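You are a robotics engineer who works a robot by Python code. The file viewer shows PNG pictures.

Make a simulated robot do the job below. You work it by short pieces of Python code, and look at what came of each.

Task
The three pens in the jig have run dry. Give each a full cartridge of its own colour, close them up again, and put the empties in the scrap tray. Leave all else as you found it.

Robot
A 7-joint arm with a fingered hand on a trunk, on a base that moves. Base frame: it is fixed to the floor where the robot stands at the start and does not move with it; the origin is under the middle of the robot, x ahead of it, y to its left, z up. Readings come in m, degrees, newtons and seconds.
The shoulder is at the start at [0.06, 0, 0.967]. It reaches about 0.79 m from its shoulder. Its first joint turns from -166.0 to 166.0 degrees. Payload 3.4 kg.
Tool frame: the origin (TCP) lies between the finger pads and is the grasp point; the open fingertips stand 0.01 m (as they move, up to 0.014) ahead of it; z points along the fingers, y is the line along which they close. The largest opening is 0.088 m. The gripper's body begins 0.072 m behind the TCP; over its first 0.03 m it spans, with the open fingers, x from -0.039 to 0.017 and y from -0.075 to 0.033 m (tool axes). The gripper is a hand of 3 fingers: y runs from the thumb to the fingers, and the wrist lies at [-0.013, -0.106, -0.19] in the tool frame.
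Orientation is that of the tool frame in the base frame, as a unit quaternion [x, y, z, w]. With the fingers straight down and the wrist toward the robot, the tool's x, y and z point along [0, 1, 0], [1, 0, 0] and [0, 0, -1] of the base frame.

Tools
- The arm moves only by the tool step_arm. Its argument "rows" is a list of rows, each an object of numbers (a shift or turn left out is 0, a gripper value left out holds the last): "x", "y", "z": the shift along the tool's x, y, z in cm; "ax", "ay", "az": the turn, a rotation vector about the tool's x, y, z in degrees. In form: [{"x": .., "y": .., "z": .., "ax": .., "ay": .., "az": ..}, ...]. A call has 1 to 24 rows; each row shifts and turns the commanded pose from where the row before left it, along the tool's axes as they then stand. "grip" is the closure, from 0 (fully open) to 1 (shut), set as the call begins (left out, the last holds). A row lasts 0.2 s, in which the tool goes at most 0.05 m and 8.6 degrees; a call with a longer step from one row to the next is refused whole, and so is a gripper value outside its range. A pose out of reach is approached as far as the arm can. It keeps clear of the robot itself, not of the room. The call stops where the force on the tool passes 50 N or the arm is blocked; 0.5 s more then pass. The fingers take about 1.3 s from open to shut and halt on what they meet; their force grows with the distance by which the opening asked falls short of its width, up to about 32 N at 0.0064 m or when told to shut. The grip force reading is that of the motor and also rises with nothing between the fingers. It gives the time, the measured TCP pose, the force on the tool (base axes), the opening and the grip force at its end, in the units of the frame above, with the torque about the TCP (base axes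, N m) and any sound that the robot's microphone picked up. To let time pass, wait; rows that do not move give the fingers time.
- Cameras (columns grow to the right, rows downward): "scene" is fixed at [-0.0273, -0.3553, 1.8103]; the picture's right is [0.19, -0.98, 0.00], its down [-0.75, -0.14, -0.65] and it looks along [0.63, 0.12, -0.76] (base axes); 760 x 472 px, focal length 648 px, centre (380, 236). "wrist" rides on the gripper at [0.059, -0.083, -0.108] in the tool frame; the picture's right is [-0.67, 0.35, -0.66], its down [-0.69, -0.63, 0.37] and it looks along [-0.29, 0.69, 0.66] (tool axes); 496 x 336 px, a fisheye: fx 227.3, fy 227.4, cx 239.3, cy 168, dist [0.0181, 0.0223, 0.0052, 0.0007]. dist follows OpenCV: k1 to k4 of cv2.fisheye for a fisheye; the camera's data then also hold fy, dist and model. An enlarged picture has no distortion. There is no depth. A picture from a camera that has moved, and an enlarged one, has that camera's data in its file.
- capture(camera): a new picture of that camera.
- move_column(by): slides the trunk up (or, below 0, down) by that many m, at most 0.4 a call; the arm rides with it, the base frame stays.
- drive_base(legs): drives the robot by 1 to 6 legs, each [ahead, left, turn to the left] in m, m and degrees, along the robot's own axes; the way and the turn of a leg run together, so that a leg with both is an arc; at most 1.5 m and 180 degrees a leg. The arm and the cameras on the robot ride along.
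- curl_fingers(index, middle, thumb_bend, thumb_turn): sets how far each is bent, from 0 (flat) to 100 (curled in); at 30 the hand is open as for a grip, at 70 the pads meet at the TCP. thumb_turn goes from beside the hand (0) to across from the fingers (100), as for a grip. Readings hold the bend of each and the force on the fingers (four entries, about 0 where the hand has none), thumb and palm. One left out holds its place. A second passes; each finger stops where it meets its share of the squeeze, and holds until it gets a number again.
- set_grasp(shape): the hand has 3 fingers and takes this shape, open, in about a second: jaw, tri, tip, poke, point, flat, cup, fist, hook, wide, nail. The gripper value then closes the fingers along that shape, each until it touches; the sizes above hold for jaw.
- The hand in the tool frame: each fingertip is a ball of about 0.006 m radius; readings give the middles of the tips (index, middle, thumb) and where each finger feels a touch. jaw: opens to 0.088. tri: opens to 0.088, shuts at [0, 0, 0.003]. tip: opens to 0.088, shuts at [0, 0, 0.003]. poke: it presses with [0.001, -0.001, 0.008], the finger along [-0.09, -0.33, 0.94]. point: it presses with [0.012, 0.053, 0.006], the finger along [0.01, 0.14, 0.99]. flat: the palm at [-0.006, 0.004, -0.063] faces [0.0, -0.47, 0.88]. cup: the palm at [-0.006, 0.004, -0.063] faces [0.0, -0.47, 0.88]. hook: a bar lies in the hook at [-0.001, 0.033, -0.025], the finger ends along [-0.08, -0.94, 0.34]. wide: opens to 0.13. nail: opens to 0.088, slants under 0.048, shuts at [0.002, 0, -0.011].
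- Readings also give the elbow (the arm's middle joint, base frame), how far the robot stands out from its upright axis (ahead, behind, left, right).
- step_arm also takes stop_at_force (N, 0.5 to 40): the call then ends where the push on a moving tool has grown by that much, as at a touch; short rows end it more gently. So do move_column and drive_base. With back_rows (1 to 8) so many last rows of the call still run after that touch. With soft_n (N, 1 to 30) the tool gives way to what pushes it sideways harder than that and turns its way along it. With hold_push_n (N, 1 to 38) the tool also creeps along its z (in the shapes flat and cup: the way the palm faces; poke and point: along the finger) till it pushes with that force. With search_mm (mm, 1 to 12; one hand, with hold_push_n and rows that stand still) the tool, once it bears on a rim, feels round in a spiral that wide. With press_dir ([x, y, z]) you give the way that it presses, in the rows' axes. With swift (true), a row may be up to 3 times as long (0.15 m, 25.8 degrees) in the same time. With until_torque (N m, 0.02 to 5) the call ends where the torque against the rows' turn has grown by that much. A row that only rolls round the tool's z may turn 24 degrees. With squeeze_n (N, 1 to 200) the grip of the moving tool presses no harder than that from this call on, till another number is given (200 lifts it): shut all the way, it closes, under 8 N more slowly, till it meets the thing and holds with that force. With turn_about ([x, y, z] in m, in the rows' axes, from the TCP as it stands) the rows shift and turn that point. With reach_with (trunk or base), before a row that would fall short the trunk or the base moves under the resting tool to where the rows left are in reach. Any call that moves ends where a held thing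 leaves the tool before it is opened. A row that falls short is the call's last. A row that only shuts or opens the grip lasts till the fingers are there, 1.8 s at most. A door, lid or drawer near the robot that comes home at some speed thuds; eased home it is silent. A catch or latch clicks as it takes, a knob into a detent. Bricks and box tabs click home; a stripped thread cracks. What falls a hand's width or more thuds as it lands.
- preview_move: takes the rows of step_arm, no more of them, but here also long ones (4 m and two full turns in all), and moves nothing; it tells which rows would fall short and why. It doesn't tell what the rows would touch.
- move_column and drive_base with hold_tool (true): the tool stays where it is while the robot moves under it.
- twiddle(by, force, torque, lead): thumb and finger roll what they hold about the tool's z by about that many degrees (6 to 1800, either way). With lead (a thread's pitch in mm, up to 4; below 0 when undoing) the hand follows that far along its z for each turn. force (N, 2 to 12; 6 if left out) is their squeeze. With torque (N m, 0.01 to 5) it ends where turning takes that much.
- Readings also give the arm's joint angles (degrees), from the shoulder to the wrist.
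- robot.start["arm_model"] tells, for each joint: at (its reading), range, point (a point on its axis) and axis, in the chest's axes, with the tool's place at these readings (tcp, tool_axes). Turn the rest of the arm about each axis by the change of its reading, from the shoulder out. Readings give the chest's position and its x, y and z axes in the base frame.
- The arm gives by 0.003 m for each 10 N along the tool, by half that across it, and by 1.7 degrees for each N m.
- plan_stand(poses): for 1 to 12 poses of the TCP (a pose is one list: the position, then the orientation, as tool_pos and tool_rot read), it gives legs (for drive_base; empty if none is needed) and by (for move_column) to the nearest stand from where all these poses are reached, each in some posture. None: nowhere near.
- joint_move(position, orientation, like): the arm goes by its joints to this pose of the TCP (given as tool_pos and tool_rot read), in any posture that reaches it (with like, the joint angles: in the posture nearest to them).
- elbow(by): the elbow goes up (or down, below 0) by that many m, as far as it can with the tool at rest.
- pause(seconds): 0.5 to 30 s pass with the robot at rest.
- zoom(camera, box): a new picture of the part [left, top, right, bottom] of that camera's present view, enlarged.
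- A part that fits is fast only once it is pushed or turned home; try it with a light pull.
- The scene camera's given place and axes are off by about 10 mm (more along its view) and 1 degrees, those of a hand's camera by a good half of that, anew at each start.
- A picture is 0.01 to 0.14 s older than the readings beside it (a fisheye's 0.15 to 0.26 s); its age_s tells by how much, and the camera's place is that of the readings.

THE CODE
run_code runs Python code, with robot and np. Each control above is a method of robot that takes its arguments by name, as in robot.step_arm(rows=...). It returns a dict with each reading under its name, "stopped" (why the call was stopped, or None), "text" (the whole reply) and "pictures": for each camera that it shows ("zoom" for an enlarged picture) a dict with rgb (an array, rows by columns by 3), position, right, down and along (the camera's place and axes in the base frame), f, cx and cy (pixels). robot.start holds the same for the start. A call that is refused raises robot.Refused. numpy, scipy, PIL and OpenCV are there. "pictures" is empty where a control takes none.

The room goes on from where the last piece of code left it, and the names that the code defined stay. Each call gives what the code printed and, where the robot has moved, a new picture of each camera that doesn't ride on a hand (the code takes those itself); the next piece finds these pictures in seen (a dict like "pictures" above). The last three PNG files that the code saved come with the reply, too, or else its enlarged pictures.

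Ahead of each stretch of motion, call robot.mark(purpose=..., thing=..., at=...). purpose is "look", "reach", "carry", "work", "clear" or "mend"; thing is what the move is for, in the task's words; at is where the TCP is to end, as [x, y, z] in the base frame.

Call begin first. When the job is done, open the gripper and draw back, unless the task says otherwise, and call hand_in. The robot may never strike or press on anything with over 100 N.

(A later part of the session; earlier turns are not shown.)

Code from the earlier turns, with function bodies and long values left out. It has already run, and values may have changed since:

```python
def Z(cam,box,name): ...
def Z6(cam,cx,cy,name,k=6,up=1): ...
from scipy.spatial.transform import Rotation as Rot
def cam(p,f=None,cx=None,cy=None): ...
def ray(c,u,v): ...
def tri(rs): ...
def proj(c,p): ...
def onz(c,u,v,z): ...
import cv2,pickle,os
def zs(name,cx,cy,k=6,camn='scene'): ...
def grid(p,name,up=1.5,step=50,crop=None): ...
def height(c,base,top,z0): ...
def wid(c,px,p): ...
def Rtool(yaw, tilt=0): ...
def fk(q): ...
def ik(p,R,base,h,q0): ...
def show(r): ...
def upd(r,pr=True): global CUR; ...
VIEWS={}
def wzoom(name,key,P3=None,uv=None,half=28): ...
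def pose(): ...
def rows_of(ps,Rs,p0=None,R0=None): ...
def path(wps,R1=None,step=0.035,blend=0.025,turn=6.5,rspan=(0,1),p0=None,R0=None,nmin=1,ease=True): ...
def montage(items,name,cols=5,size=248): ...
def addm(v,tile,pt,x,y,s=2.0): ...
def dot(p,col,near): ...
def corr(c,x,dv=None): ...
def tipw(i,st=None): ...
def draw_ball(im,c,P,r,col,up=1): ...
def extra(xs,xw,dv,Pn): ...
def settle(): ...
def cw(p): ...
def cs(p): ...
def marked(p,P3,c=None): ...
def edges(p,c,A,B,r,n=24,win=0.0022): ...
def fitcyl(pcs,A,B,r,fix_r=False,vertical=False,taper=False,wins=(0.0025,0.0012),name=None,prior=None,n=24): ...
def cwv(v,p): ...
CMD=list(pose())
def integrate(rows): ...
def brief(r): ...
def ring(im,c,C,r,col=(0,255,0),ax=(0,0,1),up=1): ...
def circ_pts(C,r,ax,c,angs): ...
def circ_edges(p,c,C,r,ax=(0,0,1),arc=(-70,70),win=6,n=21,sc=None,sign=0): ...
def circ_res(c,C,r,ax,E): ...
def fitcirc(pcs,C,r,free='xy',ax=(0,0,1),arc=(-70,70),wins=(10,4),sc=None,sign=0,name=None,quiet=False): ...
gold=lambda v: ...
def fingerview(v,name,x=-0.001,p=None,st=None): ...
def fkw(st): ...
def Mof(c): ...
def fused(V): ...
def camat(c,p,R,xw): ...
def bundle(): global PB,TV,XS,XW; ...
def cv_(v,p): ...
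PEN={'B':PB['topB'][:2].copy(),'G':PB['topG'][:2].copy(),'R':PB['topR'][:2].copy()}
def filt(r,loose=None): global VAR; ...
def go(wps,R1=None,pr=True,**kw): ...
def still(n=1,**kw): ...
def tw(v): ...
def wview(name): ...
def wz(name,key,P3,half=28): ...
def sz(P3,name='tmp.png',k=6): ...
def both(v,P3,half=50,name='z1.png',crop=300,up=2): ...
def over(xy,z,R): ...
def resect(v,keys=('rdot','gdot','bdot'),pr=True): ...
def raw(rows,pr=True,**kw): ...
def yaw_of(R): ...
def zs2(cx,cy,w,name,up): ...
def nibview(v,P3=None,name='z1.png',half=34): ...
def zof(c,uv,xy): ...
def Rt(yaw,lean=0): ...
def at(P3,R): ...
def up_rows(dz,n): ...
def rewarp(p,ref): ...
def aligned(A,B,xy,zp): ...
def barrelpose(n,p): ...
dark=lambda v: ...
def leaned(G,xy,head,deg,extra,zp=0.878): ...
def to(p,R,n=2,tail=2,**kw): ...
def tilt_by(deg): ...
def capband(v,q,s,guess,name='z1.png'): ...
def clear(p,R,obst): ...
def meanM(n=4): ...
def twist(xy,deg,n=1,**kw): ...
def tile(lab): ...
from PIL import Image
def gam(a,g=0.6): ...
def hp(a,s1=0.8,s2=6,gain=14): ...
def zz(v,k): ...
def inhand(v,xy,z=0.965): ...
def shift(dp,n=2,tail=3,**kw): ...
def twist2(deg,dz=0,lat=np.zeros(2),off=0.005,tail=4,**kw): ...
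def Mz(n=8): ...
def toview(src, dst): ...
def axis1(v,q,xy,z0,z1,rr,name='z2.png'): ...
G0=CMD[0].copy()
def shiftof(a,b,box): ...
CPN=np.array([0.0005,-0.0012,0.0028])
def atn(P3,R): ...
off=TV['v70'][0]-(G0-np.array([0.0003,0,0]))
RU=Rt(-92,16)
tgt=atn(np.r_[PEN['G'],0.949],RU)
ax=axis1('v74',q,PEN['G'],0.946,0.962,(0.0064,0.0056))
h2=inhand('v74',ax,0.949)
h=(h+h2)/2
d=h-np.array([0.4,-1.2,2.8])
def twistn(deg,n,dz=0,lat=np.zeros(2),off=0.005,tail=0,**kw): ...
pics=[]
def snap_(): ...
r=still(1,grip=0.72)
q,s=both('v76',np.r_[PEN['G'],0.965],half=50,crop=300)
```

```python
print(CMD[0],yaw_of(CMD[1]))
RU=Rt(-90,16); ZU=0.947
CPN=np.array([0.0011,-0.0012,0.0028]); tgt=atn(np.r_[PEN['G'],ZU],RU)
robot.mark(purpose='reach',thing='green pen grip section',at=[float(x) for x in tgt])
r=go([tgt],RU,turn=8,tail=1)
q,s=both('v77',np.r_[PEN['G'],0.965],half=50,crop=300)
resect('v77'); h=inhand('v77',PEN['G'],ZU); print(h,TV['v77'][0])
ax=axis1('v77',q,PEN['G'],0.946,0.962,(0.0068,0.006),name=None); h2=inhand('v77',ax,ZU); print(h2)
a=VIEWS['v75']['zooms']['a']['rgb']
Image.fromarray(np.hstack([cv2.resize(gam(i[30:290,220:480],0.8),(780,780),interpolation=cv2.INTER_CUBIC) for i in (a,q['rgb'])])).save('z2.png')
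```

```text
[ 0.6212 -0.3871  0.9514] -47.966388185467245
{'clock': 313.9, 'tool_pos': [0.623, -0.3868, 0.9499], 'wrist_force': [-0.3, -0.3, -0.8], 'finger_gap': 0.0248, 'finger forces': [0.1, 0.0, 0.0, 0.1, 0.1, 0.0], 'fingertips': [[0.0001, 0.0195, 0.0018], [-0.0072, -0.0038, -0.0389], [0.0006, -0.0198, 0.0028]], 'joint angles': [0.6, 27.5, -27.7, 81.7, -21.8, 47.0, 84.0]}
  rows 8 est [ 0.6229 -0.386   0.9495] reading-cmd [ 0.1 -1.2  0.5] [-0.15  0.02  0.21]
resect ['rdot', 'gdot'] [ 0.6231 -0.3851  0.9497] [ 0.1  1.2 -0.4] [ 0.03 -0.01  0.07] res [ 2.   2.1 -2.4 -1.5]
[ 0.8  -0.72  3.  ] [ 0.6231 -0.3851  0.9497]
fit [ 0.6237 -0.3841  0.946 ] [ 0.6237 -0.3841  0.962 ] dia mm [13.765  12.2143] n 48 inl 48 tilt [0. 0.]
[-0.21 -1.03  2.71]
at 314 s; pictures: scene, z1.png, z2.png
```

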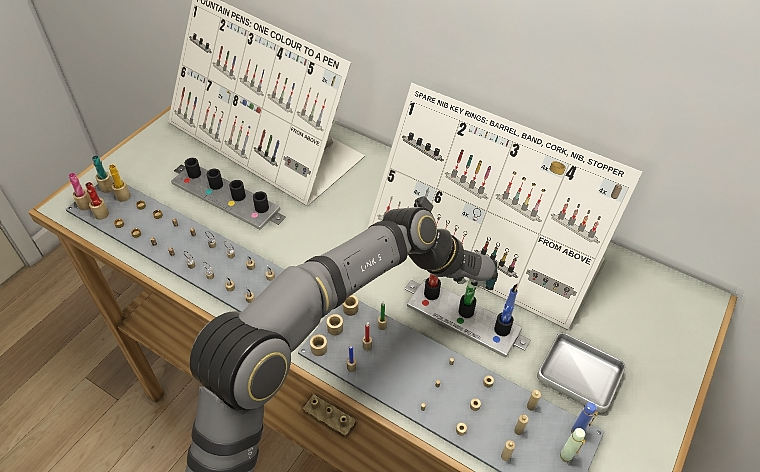

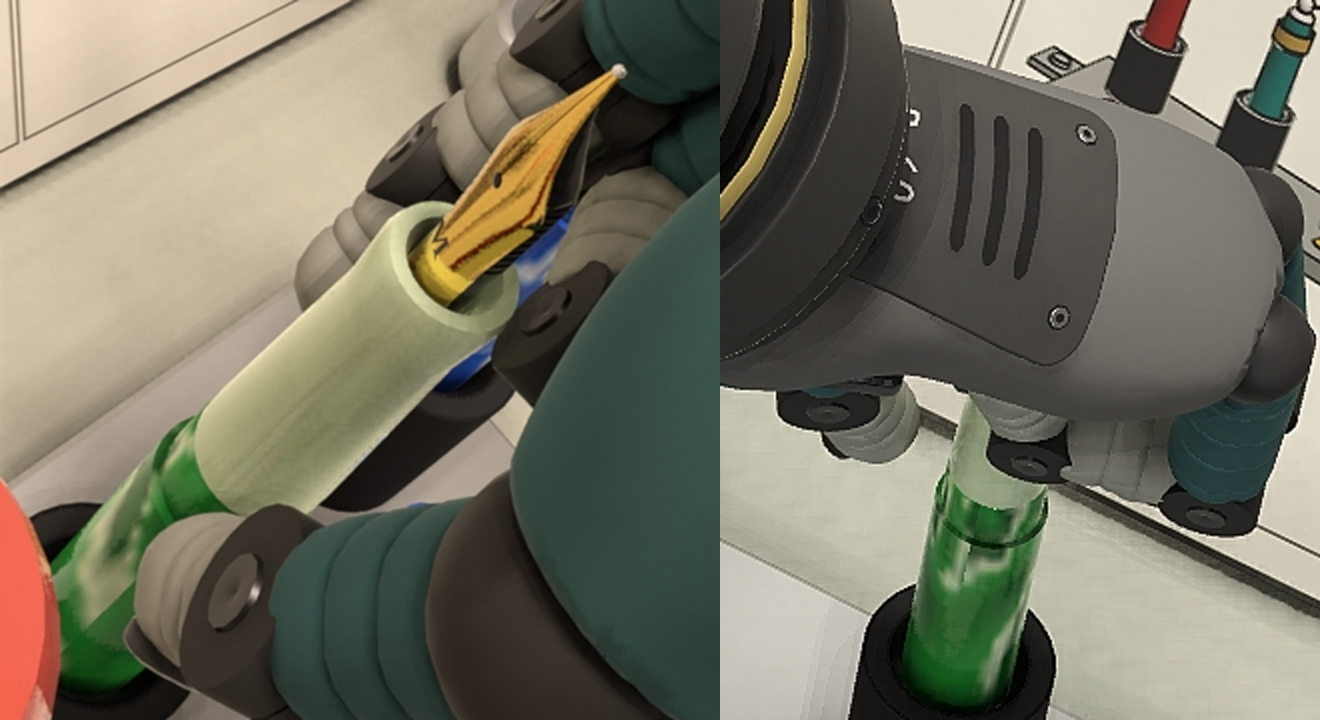

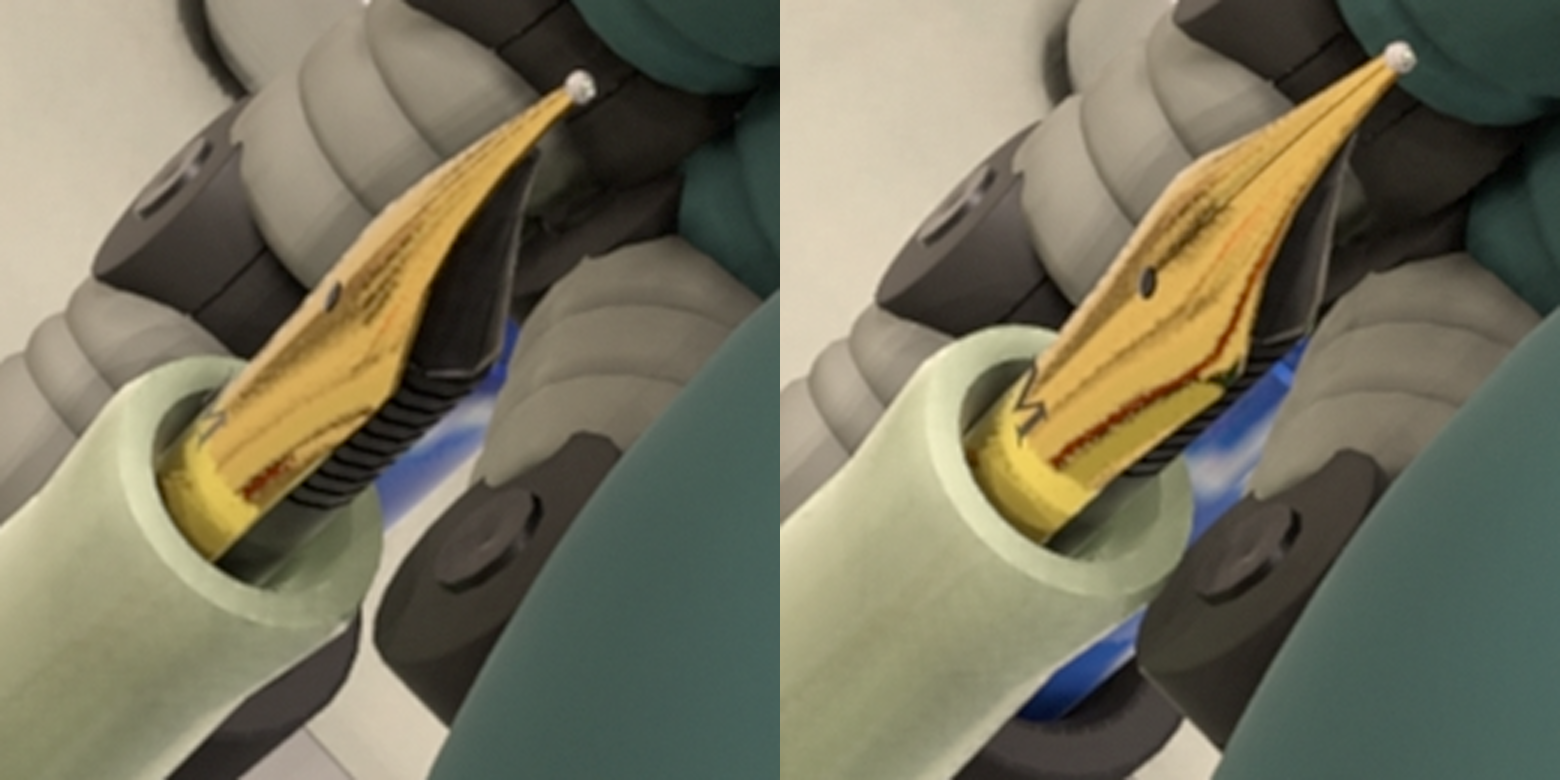

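```python
r=raw([dict(x=-0.1)],pr=False)
r=still(1,grip=1,squeeze_n=29); print(r.get('touch'))
robot.mark(purpose='work',thing='green pen grip section',at=[float(x) for x in CMD[0]])
txh=CMD[1].apply([1,0,0]); 
if np.hypot(*r['wrist_force'][:2])<5:
    r=twistn(40,5,off=0.001,tail=0)
r=still(1,grip=0.72)
q,s=both('v78',np.r_[PEN['G'],0.965],half=50,crop=300)
```

```text
{'clock': 316.1, 'tool_pos': [0.6231, -0.3863, 0.9485], 'wrist_force': [2.4, 0.4, 0.5], 'mean force': [0.41, 0.16, 0.3], 'finger_gap': 0.0053, 'finger forces': [29.0, 0.0, 0.1, 0.0, 28.9, 0.0], 'fingertips': [[0.0015, 0.0093, 0.0027], [-0.0067, -0.0025, -0.0446], [-0.0026, -0.0098, 0.0015]], 'joint angles': [0.5, 27.4, -27.8, 82.1, -21.9, 46.7, 84.1]}
[[0.0003, 0.007, 0.0026], None, [-0.0019, -0.0062, 0.0021]]
317.7 yaw -50.2 F [-3.8, -0.1, -0.2] M [-0.08, 0.02, 0.01] tips [0.001, 0.0083, 0.0032] [0.0055, -0.011, 0.0022] touch [[0.0016, 0.0051, 0.0034], None, [0.0051, -0.0072, 0.0028]] [27.6, 0.0, 0.0, 0.0, 28.1, 0.0] None None
{'clock': 319.3, 'tool_pos': [0.6243, -0.3868, 0.9494], 'wrist_force': [0.5, 0.2, -0.8], 'mean force': [-1.17, -0.43, -0.43], 'finger_gap': 0.0257, 'finger forces': [0.0, 0.0, 0.0, 0.0, 0.0, 0.1], 'fingertips': [[-0.0001, 0.0178, 0.0035], [-0.0071, -0.0032, -0.04], [0.0005, -0.0192, 0.0029]], 'joint angles': [29.0, 21.5, -3.5, 87.2, 4.4, 31.7, 20.7]}
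at 319 s; pictures: scene, z1.png
```

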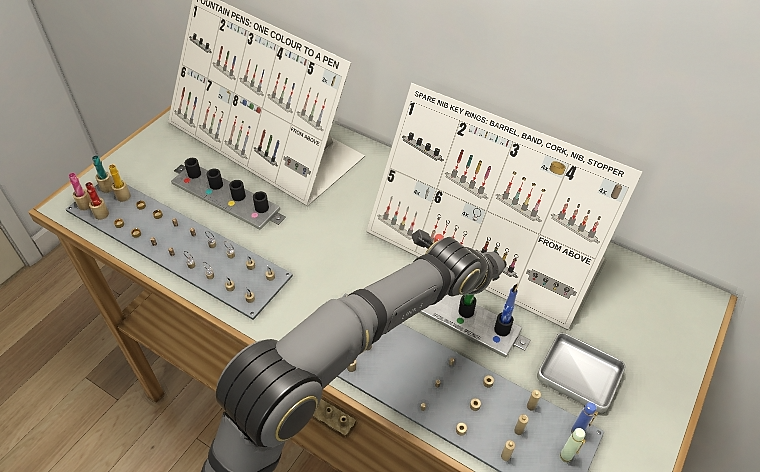

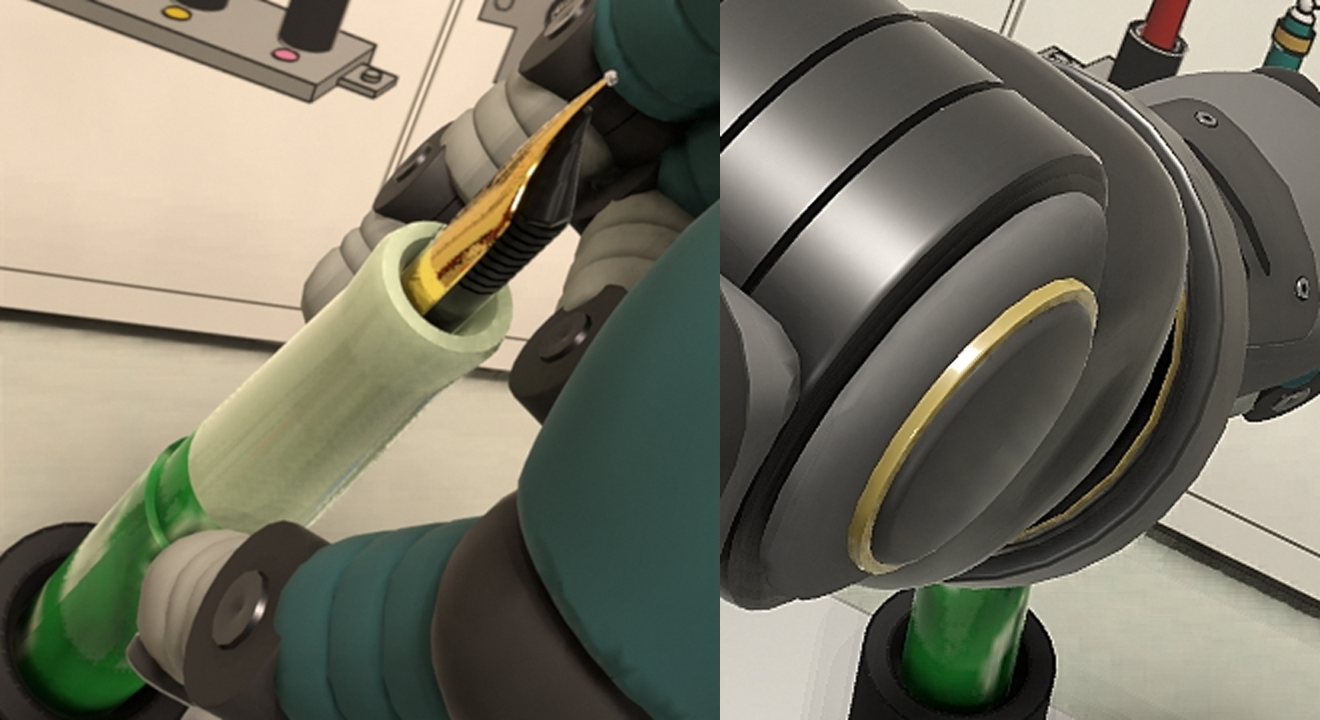

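```python
q2=wz('v78','b',np.r_[PEN['G'],0.940],half=20)
def crop_at(v,key,P3,w=70):
    p=VIEWS[v]['zooms'][key]; u,vv=proj(cv_(v,p),P3); return cv2.resize(gam(p['rgb'][int(vv)-w:int(vv)+w,int(u)-w:int(u)+w],0.8),(560,560),interpolation=cv2.INTER_CUBIC)
Image.fromarray(np.hstack([crop_at(v,'a',np.r_[PEN['G'],0.940]) for v in ('v74','v77','v78')])).save('z1.png')
Image.fromarray(q2['rgb']).resize((992,992),Image.BICUBIC).save('z2.png')
ref=VIEWS['v74']['scene']; names=['v62','v74','v75','v77']; ims=[toview(VIEWS[v]['scene'],ref) for v in names]
u,vv=proj(cs(ref),np.r_[PEN['G'],0.935]); x0,y0=int(u)-40,int(vv)-45
Image.fromarray(np.hstack([cv2.resize(gam(i[y0:y0+90,x0:x0+80],0.7),None,fx=5.5,fy=5.5,interpolation=cv2.INTER_CUBIC) for i in ims])).save('z3.png')
```

```text
at 319 s; pictures: z1.png, z2.png, z3.png
```

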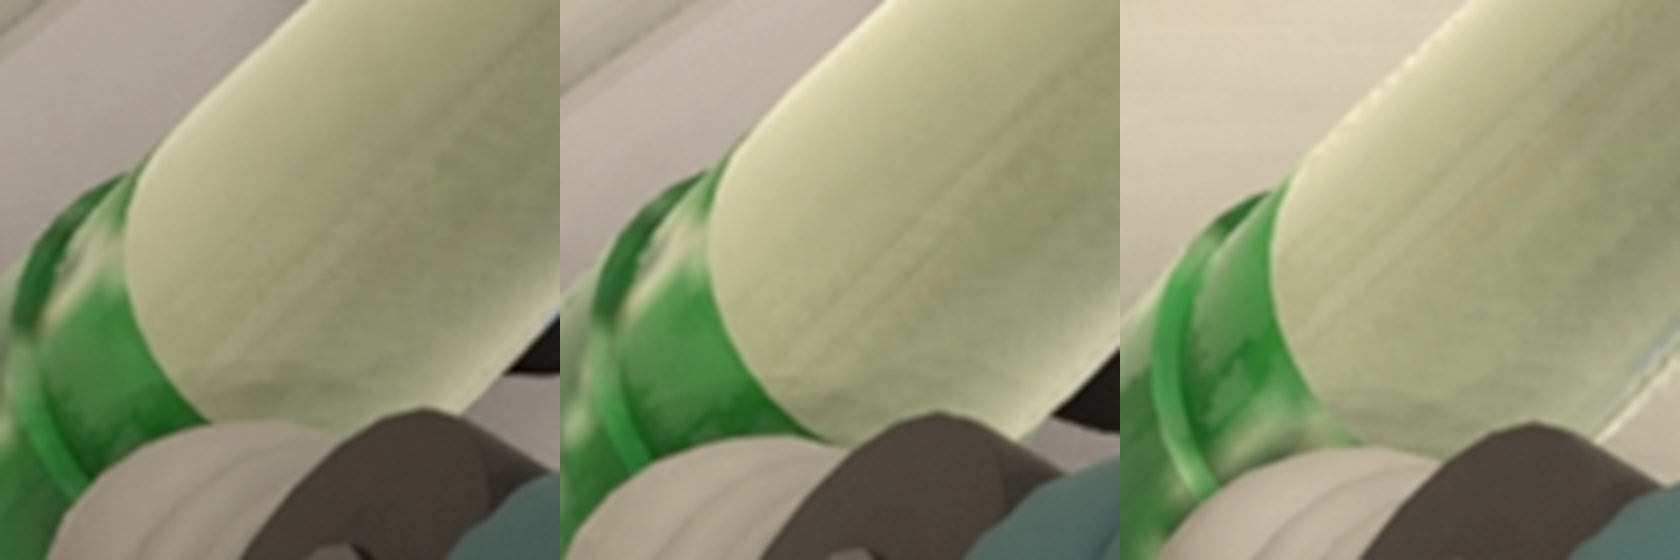

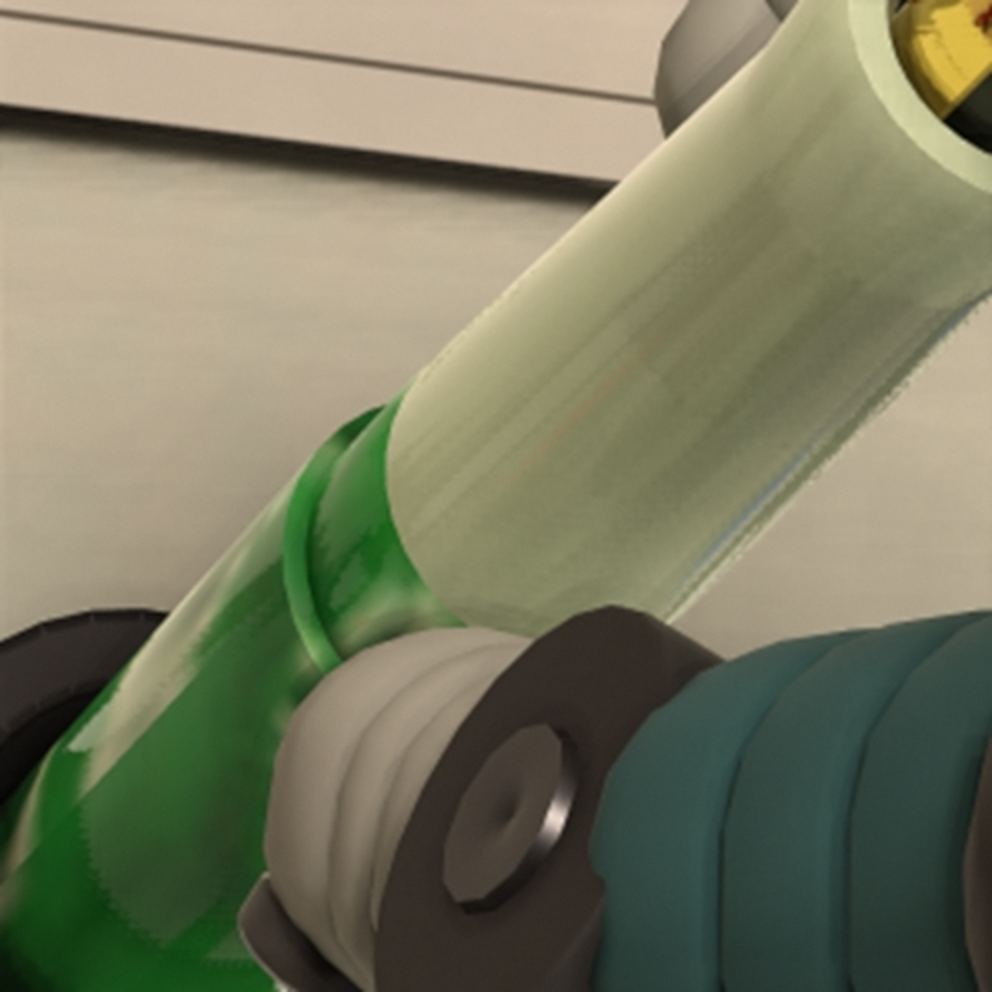

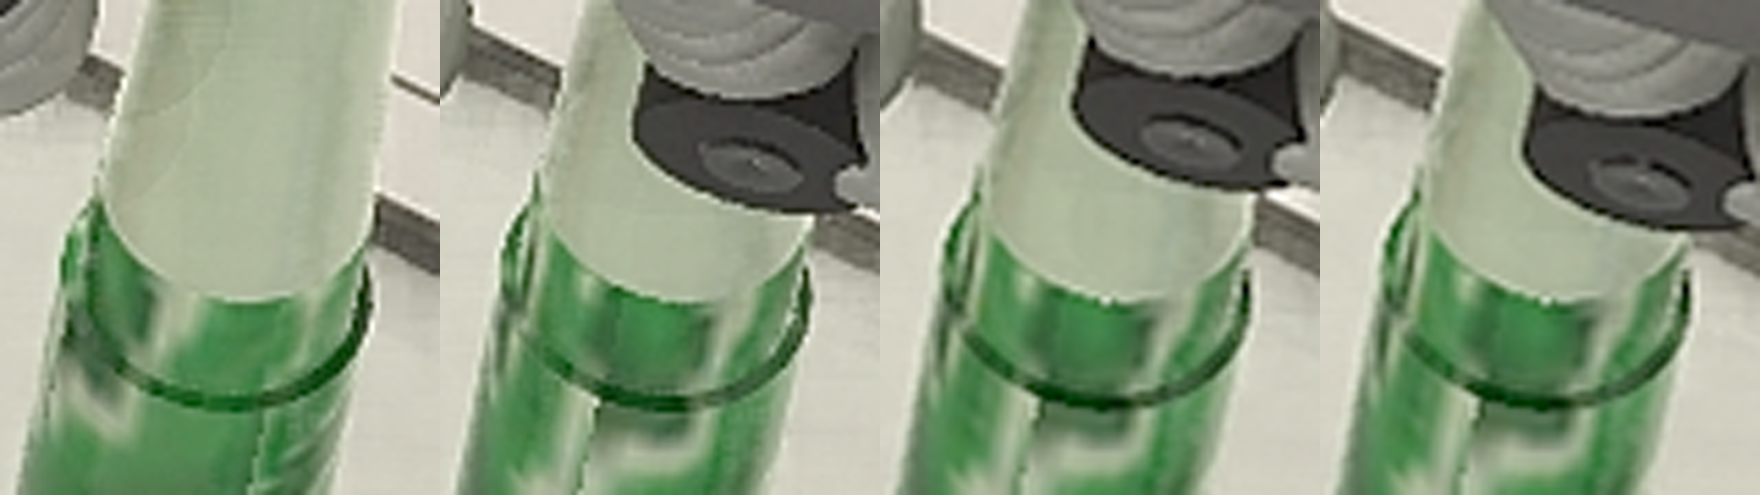

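```python
RN=Rt(-60,9); tgt=np.r_[PEN['G'],0.9865]-RN.apply([0.0012,-0.0008,0.0028])
robot.mark(purpose='mend',thing='green pen nib',at=[float(x) for x in tgt])
r=go([tgt],RN,tail=1,grip=0.8)
q,s=both('v79',np.r_[PEN['G'],0.985],half=30,crop=180)
resect('v79'); print(inhand('v79',PEN['G'],0.9865),TV['v79'][0],CMD[0])
```

```text
{'clock': 320.7, 'tool_pos': [0.6247, -0.3869, 0.9886], 'wrist_force': [0.4, -0.1, 1.0], 'finger_gap': 0.0177, 'finger forces': [0.0, 0.1, 0.1, 0.0, 0.0, 0.1], 'fingertips': [[-0.0002, 0.0153, 0.0032], [-0.0071, -0.0032, -0.04], [0.0, -0.0161, 0.0019]], 'joint angles': [16.5, 22.8, -13.2, 77.4, -11.2, 45.2, 41.4]}
  rows 4 est [ 0.624  -0.3862  0.989 ] reading-cmd [ 1.  -1.  -0.5] [-0.1   0.31 -0.25]
resect ['rdot', 'gdot', 'bdot'] [ 0.6247 -0.3862  0.9887] [ 0.4  0.5 -0.2] [ 0.01 -0.01 -0.01] res [-0.1 -0.2 -0.3  0.  -0.   0.1]
[ 0.58 -1.55  2.28] [ 0.6247 -0.3862  0.9887] [ 0.624  -0.3862  0.989 ]
at 321 s; pictures: scene, z1.png
```

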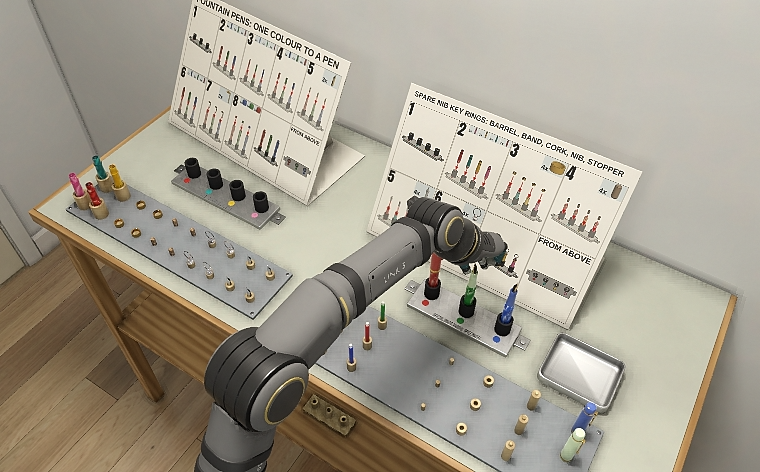

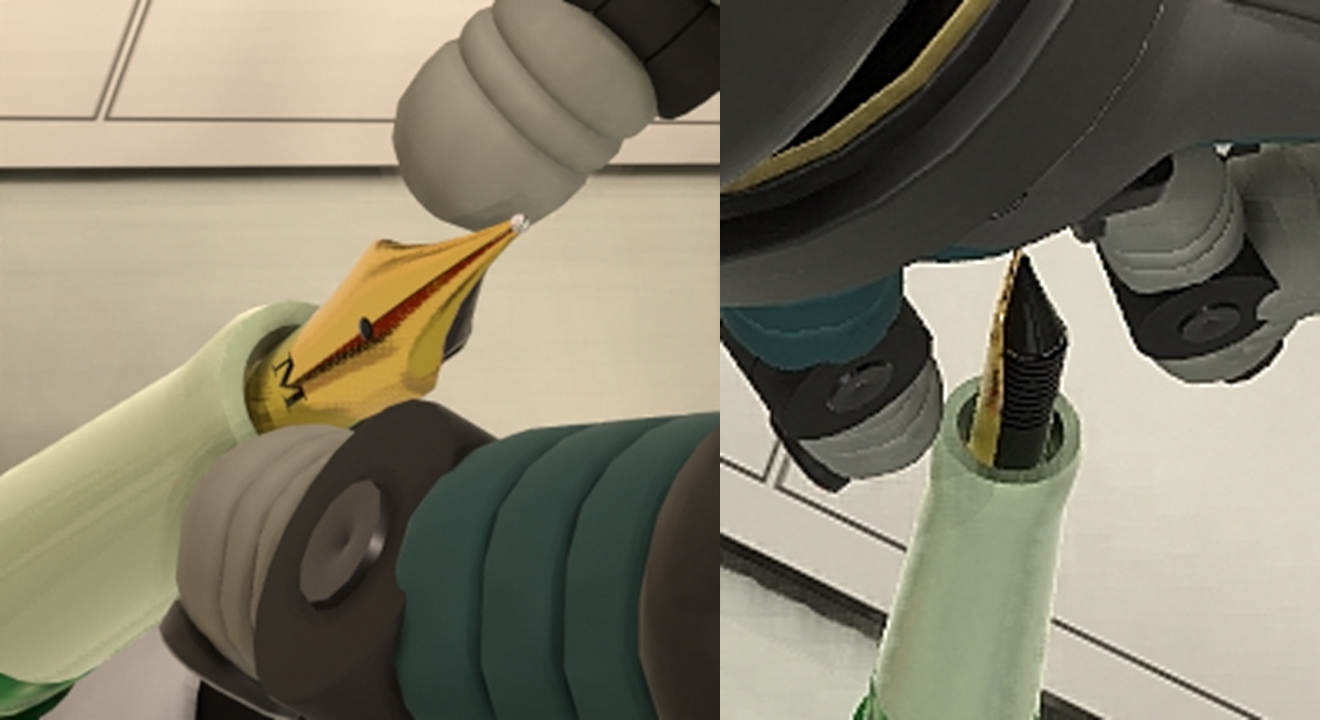

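```python
CMD[0]=TV['v79'][0].copy()
r=still(1,grip=1,squeeze_n=6); print(r.get('touch'))
robot.mark(purpose='mend',thing='green pen nib',at=[float(x) for x in CMD[0]-np.array([0,0,0.0035])])
r=shift([0,0,-0.0035],n=2,tail=2); print(r.get('touch'))
if not r.get('heard') and np.hypot(*r['wrist_force'][:2])<2.5:
    r=shift([0,0,-0.0015],n=1,tail=2); print(r.get('touch'))
q,s=both('v80',np.r_[PEN['G'],0.985],half=30,crop=180)
```

```text
{'clock': 322.4, 'tool_pos': [0.6247, -0.3869, 0.9885], 'wrist_force': [0.7, -0.5, -0.9], 'mean force': [0.15, 0.0, 0.19], 'finger_gap': 0.0028, 'finger forces': [5.8, 0.1, 0.1, 0.0, 5.7, 0.1], 'fingertips': [[0.0019, 0.0053, 0.0029], [-0.0077, -0.0031, -0.0442], [-0.0003, -0.0092, 0.0022]], 'joint angles': [16.6, 22.8, -13.2, 77.5, -11.2, 45.2, 41.3]}
[[0.0007, 0.0021, 0.0032], None, [0.0013, -0.0033, 0.0021]]
{'clock': 323.3, 'tool_pos': [0.6246, -0.3857, 0.986], 'wrist_force': [0.3, -0.4, 2.4], 'mean force': [0.17, 0.5, 2.58], 'finger_gap': 0.0028, 'finger forces': [6.5, 0.0, 0.0, 0.0, 6.2, 0.1], 'fingertips': [[0.0008, 0.0046, 0.0038], [-0.0075, -0.004, -0.049], [-0.0003, -0.0092, 0.0022]], 'heard': 'snap', 'joint angles': [16.5, 22.8, -13.3, 78.0, -11.3, 44.7, 41.5]}
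  moment [-0.02, -0.03, 0.0] yaw -60.2 cmd yaw -60.1 reading-cmd [-0.1  0.5  0.8]
[[0.0015, 0.0022, 0.0033], None, [0.0006, -0.0031, 0.0017]]
at 323 s; pictures: scene, z1.png
```

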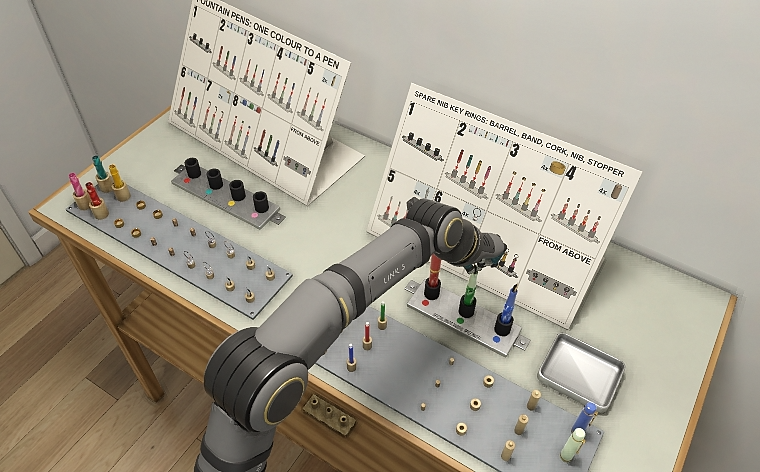

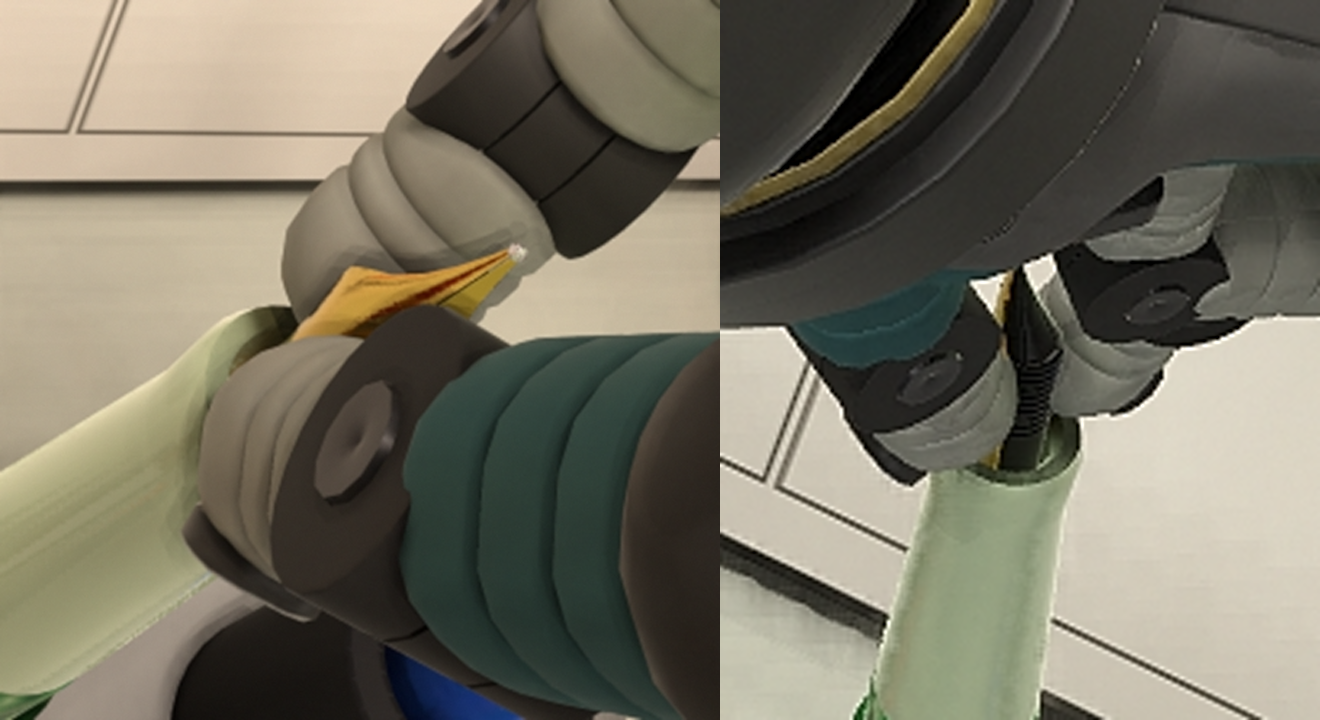

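```python
ref=VIEWS['v23']['scene']
names=['v9','v10','v12','v17b','v18','v20']
ims=[toview(VIEWS[v]['scene'],ref) for v in names]
u,vv=proj(cs(ref),np.r_[PEN['B'],0.985]); x0,y0=int(u)-30,int(vv)-55
cr=[cv2.resize(gam(i[y0:y0+100,x0:x0+60],0.7),None,fx=5,fy=5,interpolation=cv2.INTER_CUBIC) for i in ims]
for c_,n_ in zip(cr,names):
    cv2.putText(c_,n_,(5,25),0,0.8,(255,0,0),2)
    for yy in range(0,500,50):
        for xx in range(0,300,50): cv2.circle(c_,(xx,yy),1,(255,0,0),-1)
Image.fromarray(np.hstack(cr)).save('z1.png')
Image.fromarray(np.hstack([cv2.resize(gam(VIEWS[v]['zooms'][k]['rgb'],0.8),(450,450)) for v,k in (('v8','sec'),('v9','a'),('v11','a'),('v12','a'))])).save('z2.png')
print([ (v,round(yaw_of(Rot.from_quat(VIEWS[v]['rot'])))) for v in ('v8','v9','v10','v11','v12','v17b','v18','v20')])
```

```text
[('v8', -45), ('v9', -45), ('v10', 7), ('v11', 7), ('v12', -70), ('v17b', -70), ('v18', -60), ('v20', -60)]
at 323 s; pictures: z1.png, z2.png
```

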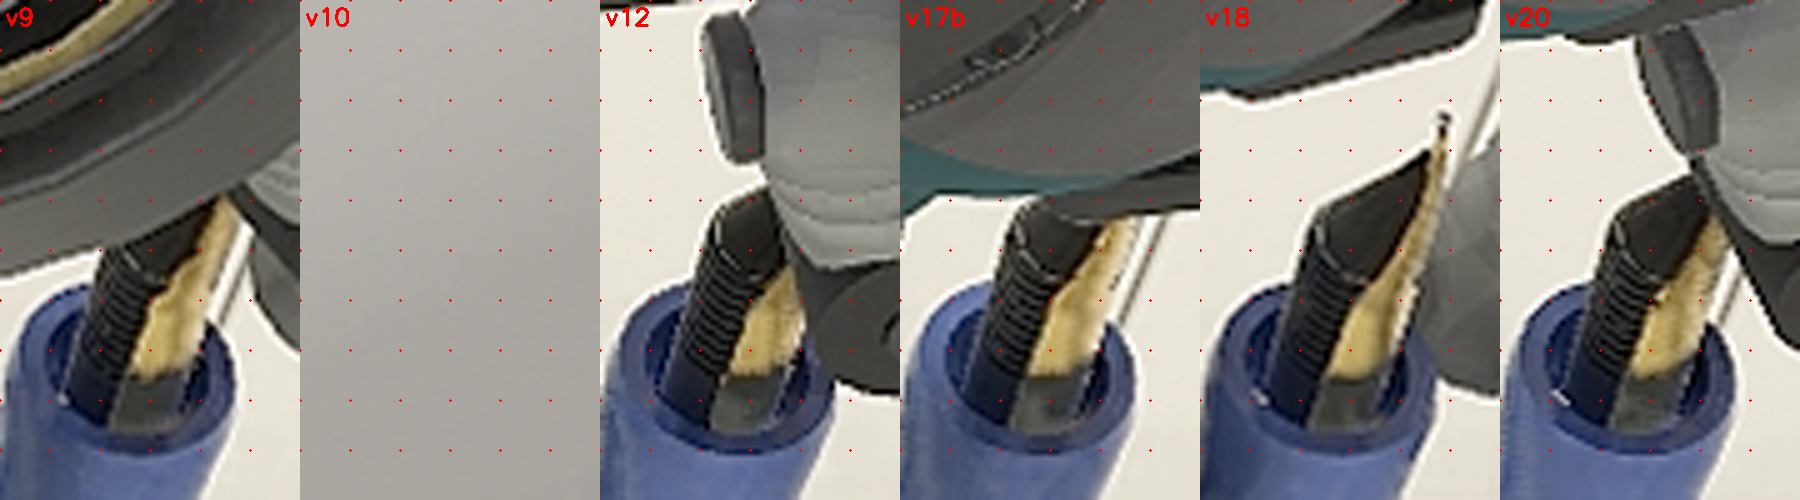

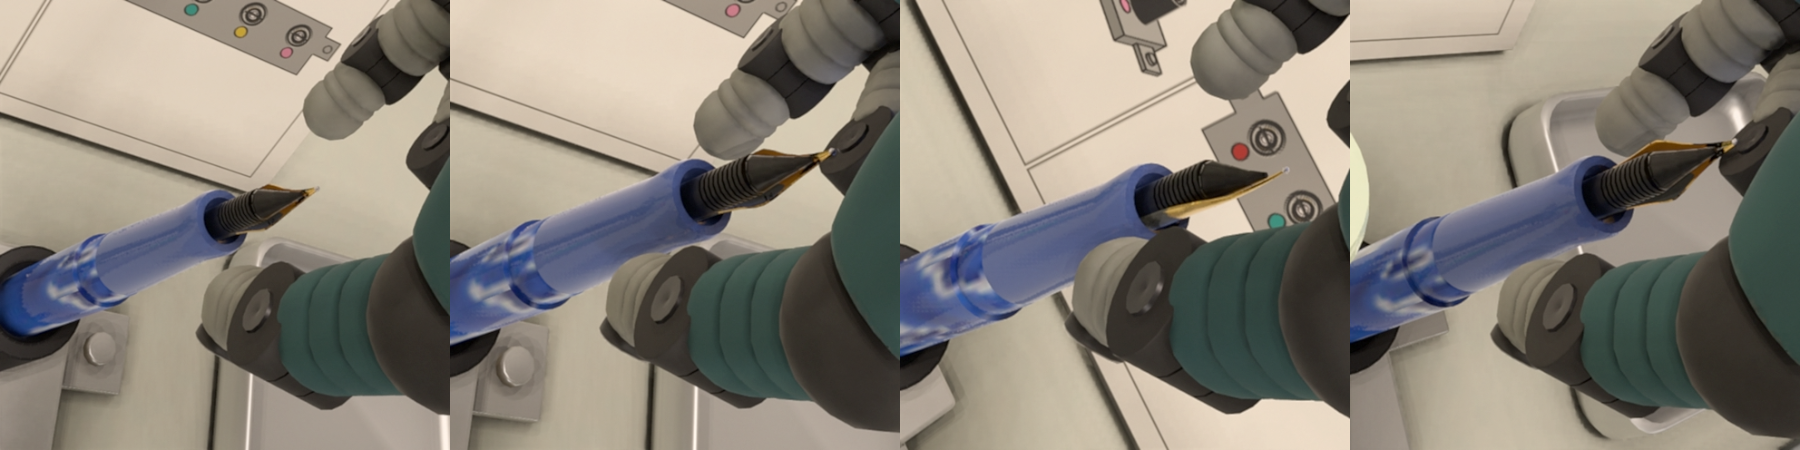

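```python
r=still(1,grip=0.72)
RU=Rt(-85,16); ZU=0.948; tgt=np.r_[PEN['G'],ZU]-RU.apply([0.001,-0.001,0.0028])
robot.mark(purpose='reach',thing='green pen grip section',at=[float(x) for x in tgt])
r=go([tgt],RU,turn=7,tail=0)
r=upd(robot.curl_fingers(index=58,thumb_bend=58,thumb_turn=100),False); print(r['text'])
q,s=both('v81',np.r_[PEN['G'],0.965],half=50,crop=300)
```

```text
{'clock': 324.9, 'tool_pos': [0.6255, -0.3864, 0.986], 'wrist_force': [0.0, -0.1, -0.1], 'mean force': [0.05, -0.15, 0.61], 'finger_gap': 0.027, 'finger forces': [0.0, 0.0, 0.1, 0.0, 0.0, 0.1], 'fingertips': [[-0.0003, 0.0183, 0.0032], [-0.0071, -0.0035, -0.0411], [-0.0005, -0.0192, 0.0027]], 'joint angles': [16.5, 22.8, -13.3, 78.1, -11.3, 44.6, 41.5]}
{'clock': 326.5, 'tool_pos': [0.622, -0.3866, 0.9519], 'wrist_force': [-0.4, 0.7, 0.2], 'finger_gap': 0.0271, 'finger forces': [0.0, 0.1, 0.1, 0.0, 0.0, 0.1], 'fingertips': [[-0.0003, 0.0183, 0.0032], [-0.0069, -0.0028, -0.0401], [-0.0005, -0.0192, 0.0027]], 'joint angles': [3.6, 25.6, -24.5, 83.6, -22.1, 44.0, 79.4]}
  rows 5 est [ 0.6228 -0.3858  0.9508] reading-cmd [-1.1 -1.1  1.5] [-0.11  0.11 -0.15]
clock: 327.8
tool_pos: [0.622, -0.3865, 0.9518]
tool_rot: [0.99, 0.043, 0.137, -0.005]
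wrist_force: [0.7, 0.7, -0.1]
mean force: [0.19, 0.1, -0.08]
moment: [-0.03, -0.01, -0.02]
finger_gap: 0.0262
grasp_force: 0.2
shape: fingers
bend: [58.0, 93.0, 56.0, 100.0]
finger forces: [0.0, 0.0, 0.0, 0.1, 0.1, 0.0]
fingertips: [[0.0042, 0.0203, 0.0034], [-0.0069, -0.0028, -0.0401], [0.0009, -0.0211, 0.002]]
joint angles: [3.6, 25.6, -24.5, 83.6, -22.1, 44.0, 79.3]
elbow: [0.2796, -0.1431, 1.1871]
trunk travel left (down, up): [-0.439, 0.151]
robot x, y, heading: [0.0797, -0.1176, -0.0]
stands out: [0.574, 0.276, 0.27, 0.309]
chest position: [0.0793, -0.1195, 0.9661]
chest axes: [[1.0, 0.0, 0.0001], [0.0, 1.0, -0.0003], [-0.0001, 0.0003, 1.0]]
at 328 s; pictures: scene, z1.png
```

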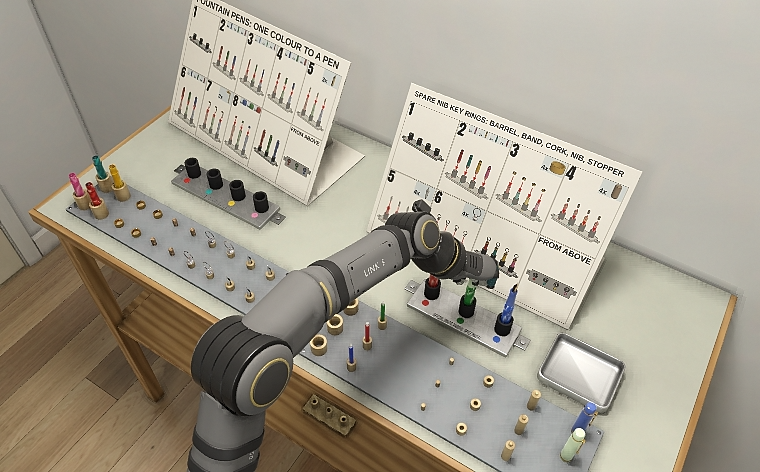

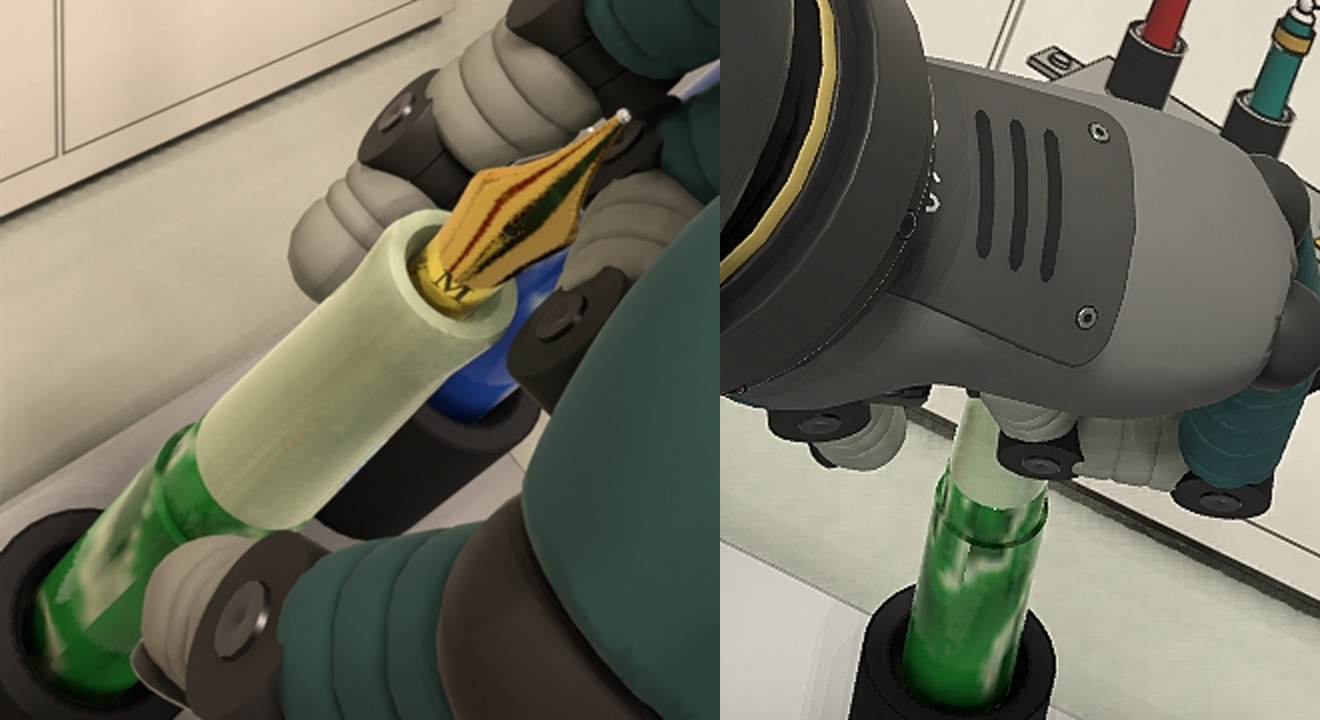

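```python
resect('v81'); h=inhand('v81',PEN['G'],ZU)
ax=axis1('v81',q,PEN['G'],0.946,0.962,(0.0068,0.006),name=None); h2=inhand('v81',ax,ZU); print(h,h2)
d=np.array([h2[0]-2.7,h[1]+0.5,0]); print(d)
CMD[0]=TV['v81'][0].copy()
r=raw([dict(x=float(d[0]/10),y=float(d[1]/10)),{}],squeeze_n=200)
r=upd(robot.curl_fingers(index=73,thumb_bend=73),False); print(r['text'])
```

```text
resect ['rdot', 'gdot'] [ 0.6233 -0.3852  0.9505] [ 0.9  1.  -0.4] [ 0.02 -0.02 -0.01] res [-0.3 -0.1 -0.5  0.3]
fit [ 0.6243 -0.3843  0.946 ] [ 0.6243 -0.3843  0.962 ] dia mm [13.6915 12.1612] n 48 inl 48 tilt [0. 0.]
[ 0.76 -0.68  2.77] [ 0.38 -0.8   2.66]
[-2.32 -0.18  0.  ]
{'clock': 328.5, 'tool_pos': [0.6203, -0.3839, 0.95], 'wrist_force': [-0.3, -0.4, -0.1], 'finger_gap': 0.0262, 'finger forces': [0.0, 0.1, 0.0, 0.0, 0.0, 0.0], 'fingertips': [[0.0044, 0.0201, 0.0028], [-0.0069, -0.0028, -0.0401], [0.0009, -0.0211, 0.002]], 'joint angles': [3.3, 25.1, -24.7, 84.5, -22.4, 43.6, 79.7]}
  moment [-0.01, -0.05, 0.02] yaw -85.0 cmd yaw -85.0 reading-cmd [-0.7  1.3  0.2]
clock: 329.7
tool_pos: [0.6207, -0.3825, 0.9504]
tool_rot: [0.989, 0.044, 0.139, -0.006]
wrist_force: [-2.1, 7.0, 1.2]
mean force: [-0.43, 1.96, 0.97]
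moment: [-0.04, 0.03, -0.01]
finger_gap: 0.0042
grasp_force: 17.7
shape: fingers
bend: [63.0, 93.0, 70.0, 100.0]
finger forces: [14.4, 0.0, 0.1, 0.1, 20.8, 0.0]
fingertips: [[0.0055, 0.013, 0.0043], [-0.0069, -0.0028, -0.0401], [-0.002, -0.0047, 0.0029]]
touch: [[0.0054, 0.0097, 0.0038], -, [-0.0002, -0.0016, 0.0033]]
joint angles: [3.1, 25.0, -24.7, 84.7, -22.4, 43.8, 79.7]
elbow: [0.2769, -0.1427, 1.1883]
trunk travel left (down, up): [-0.439, 0.151]
robot x, y, heading: [0.0797, -0.1175, -0.0]
stands out: [0.571, 0.276, 0.27, 0.301]
chest position: [0.0784, -0.118, 0.9661]
chest axes: [[1.0, 0.0002, 0.0006], [-0.0002, 1.0, -0.0012], [-0.0006, 0.0012, 1.0]]
at 330 s; pictures: scene, 807_zoom.png, 808_zoom.png, 809_zoom.png
```

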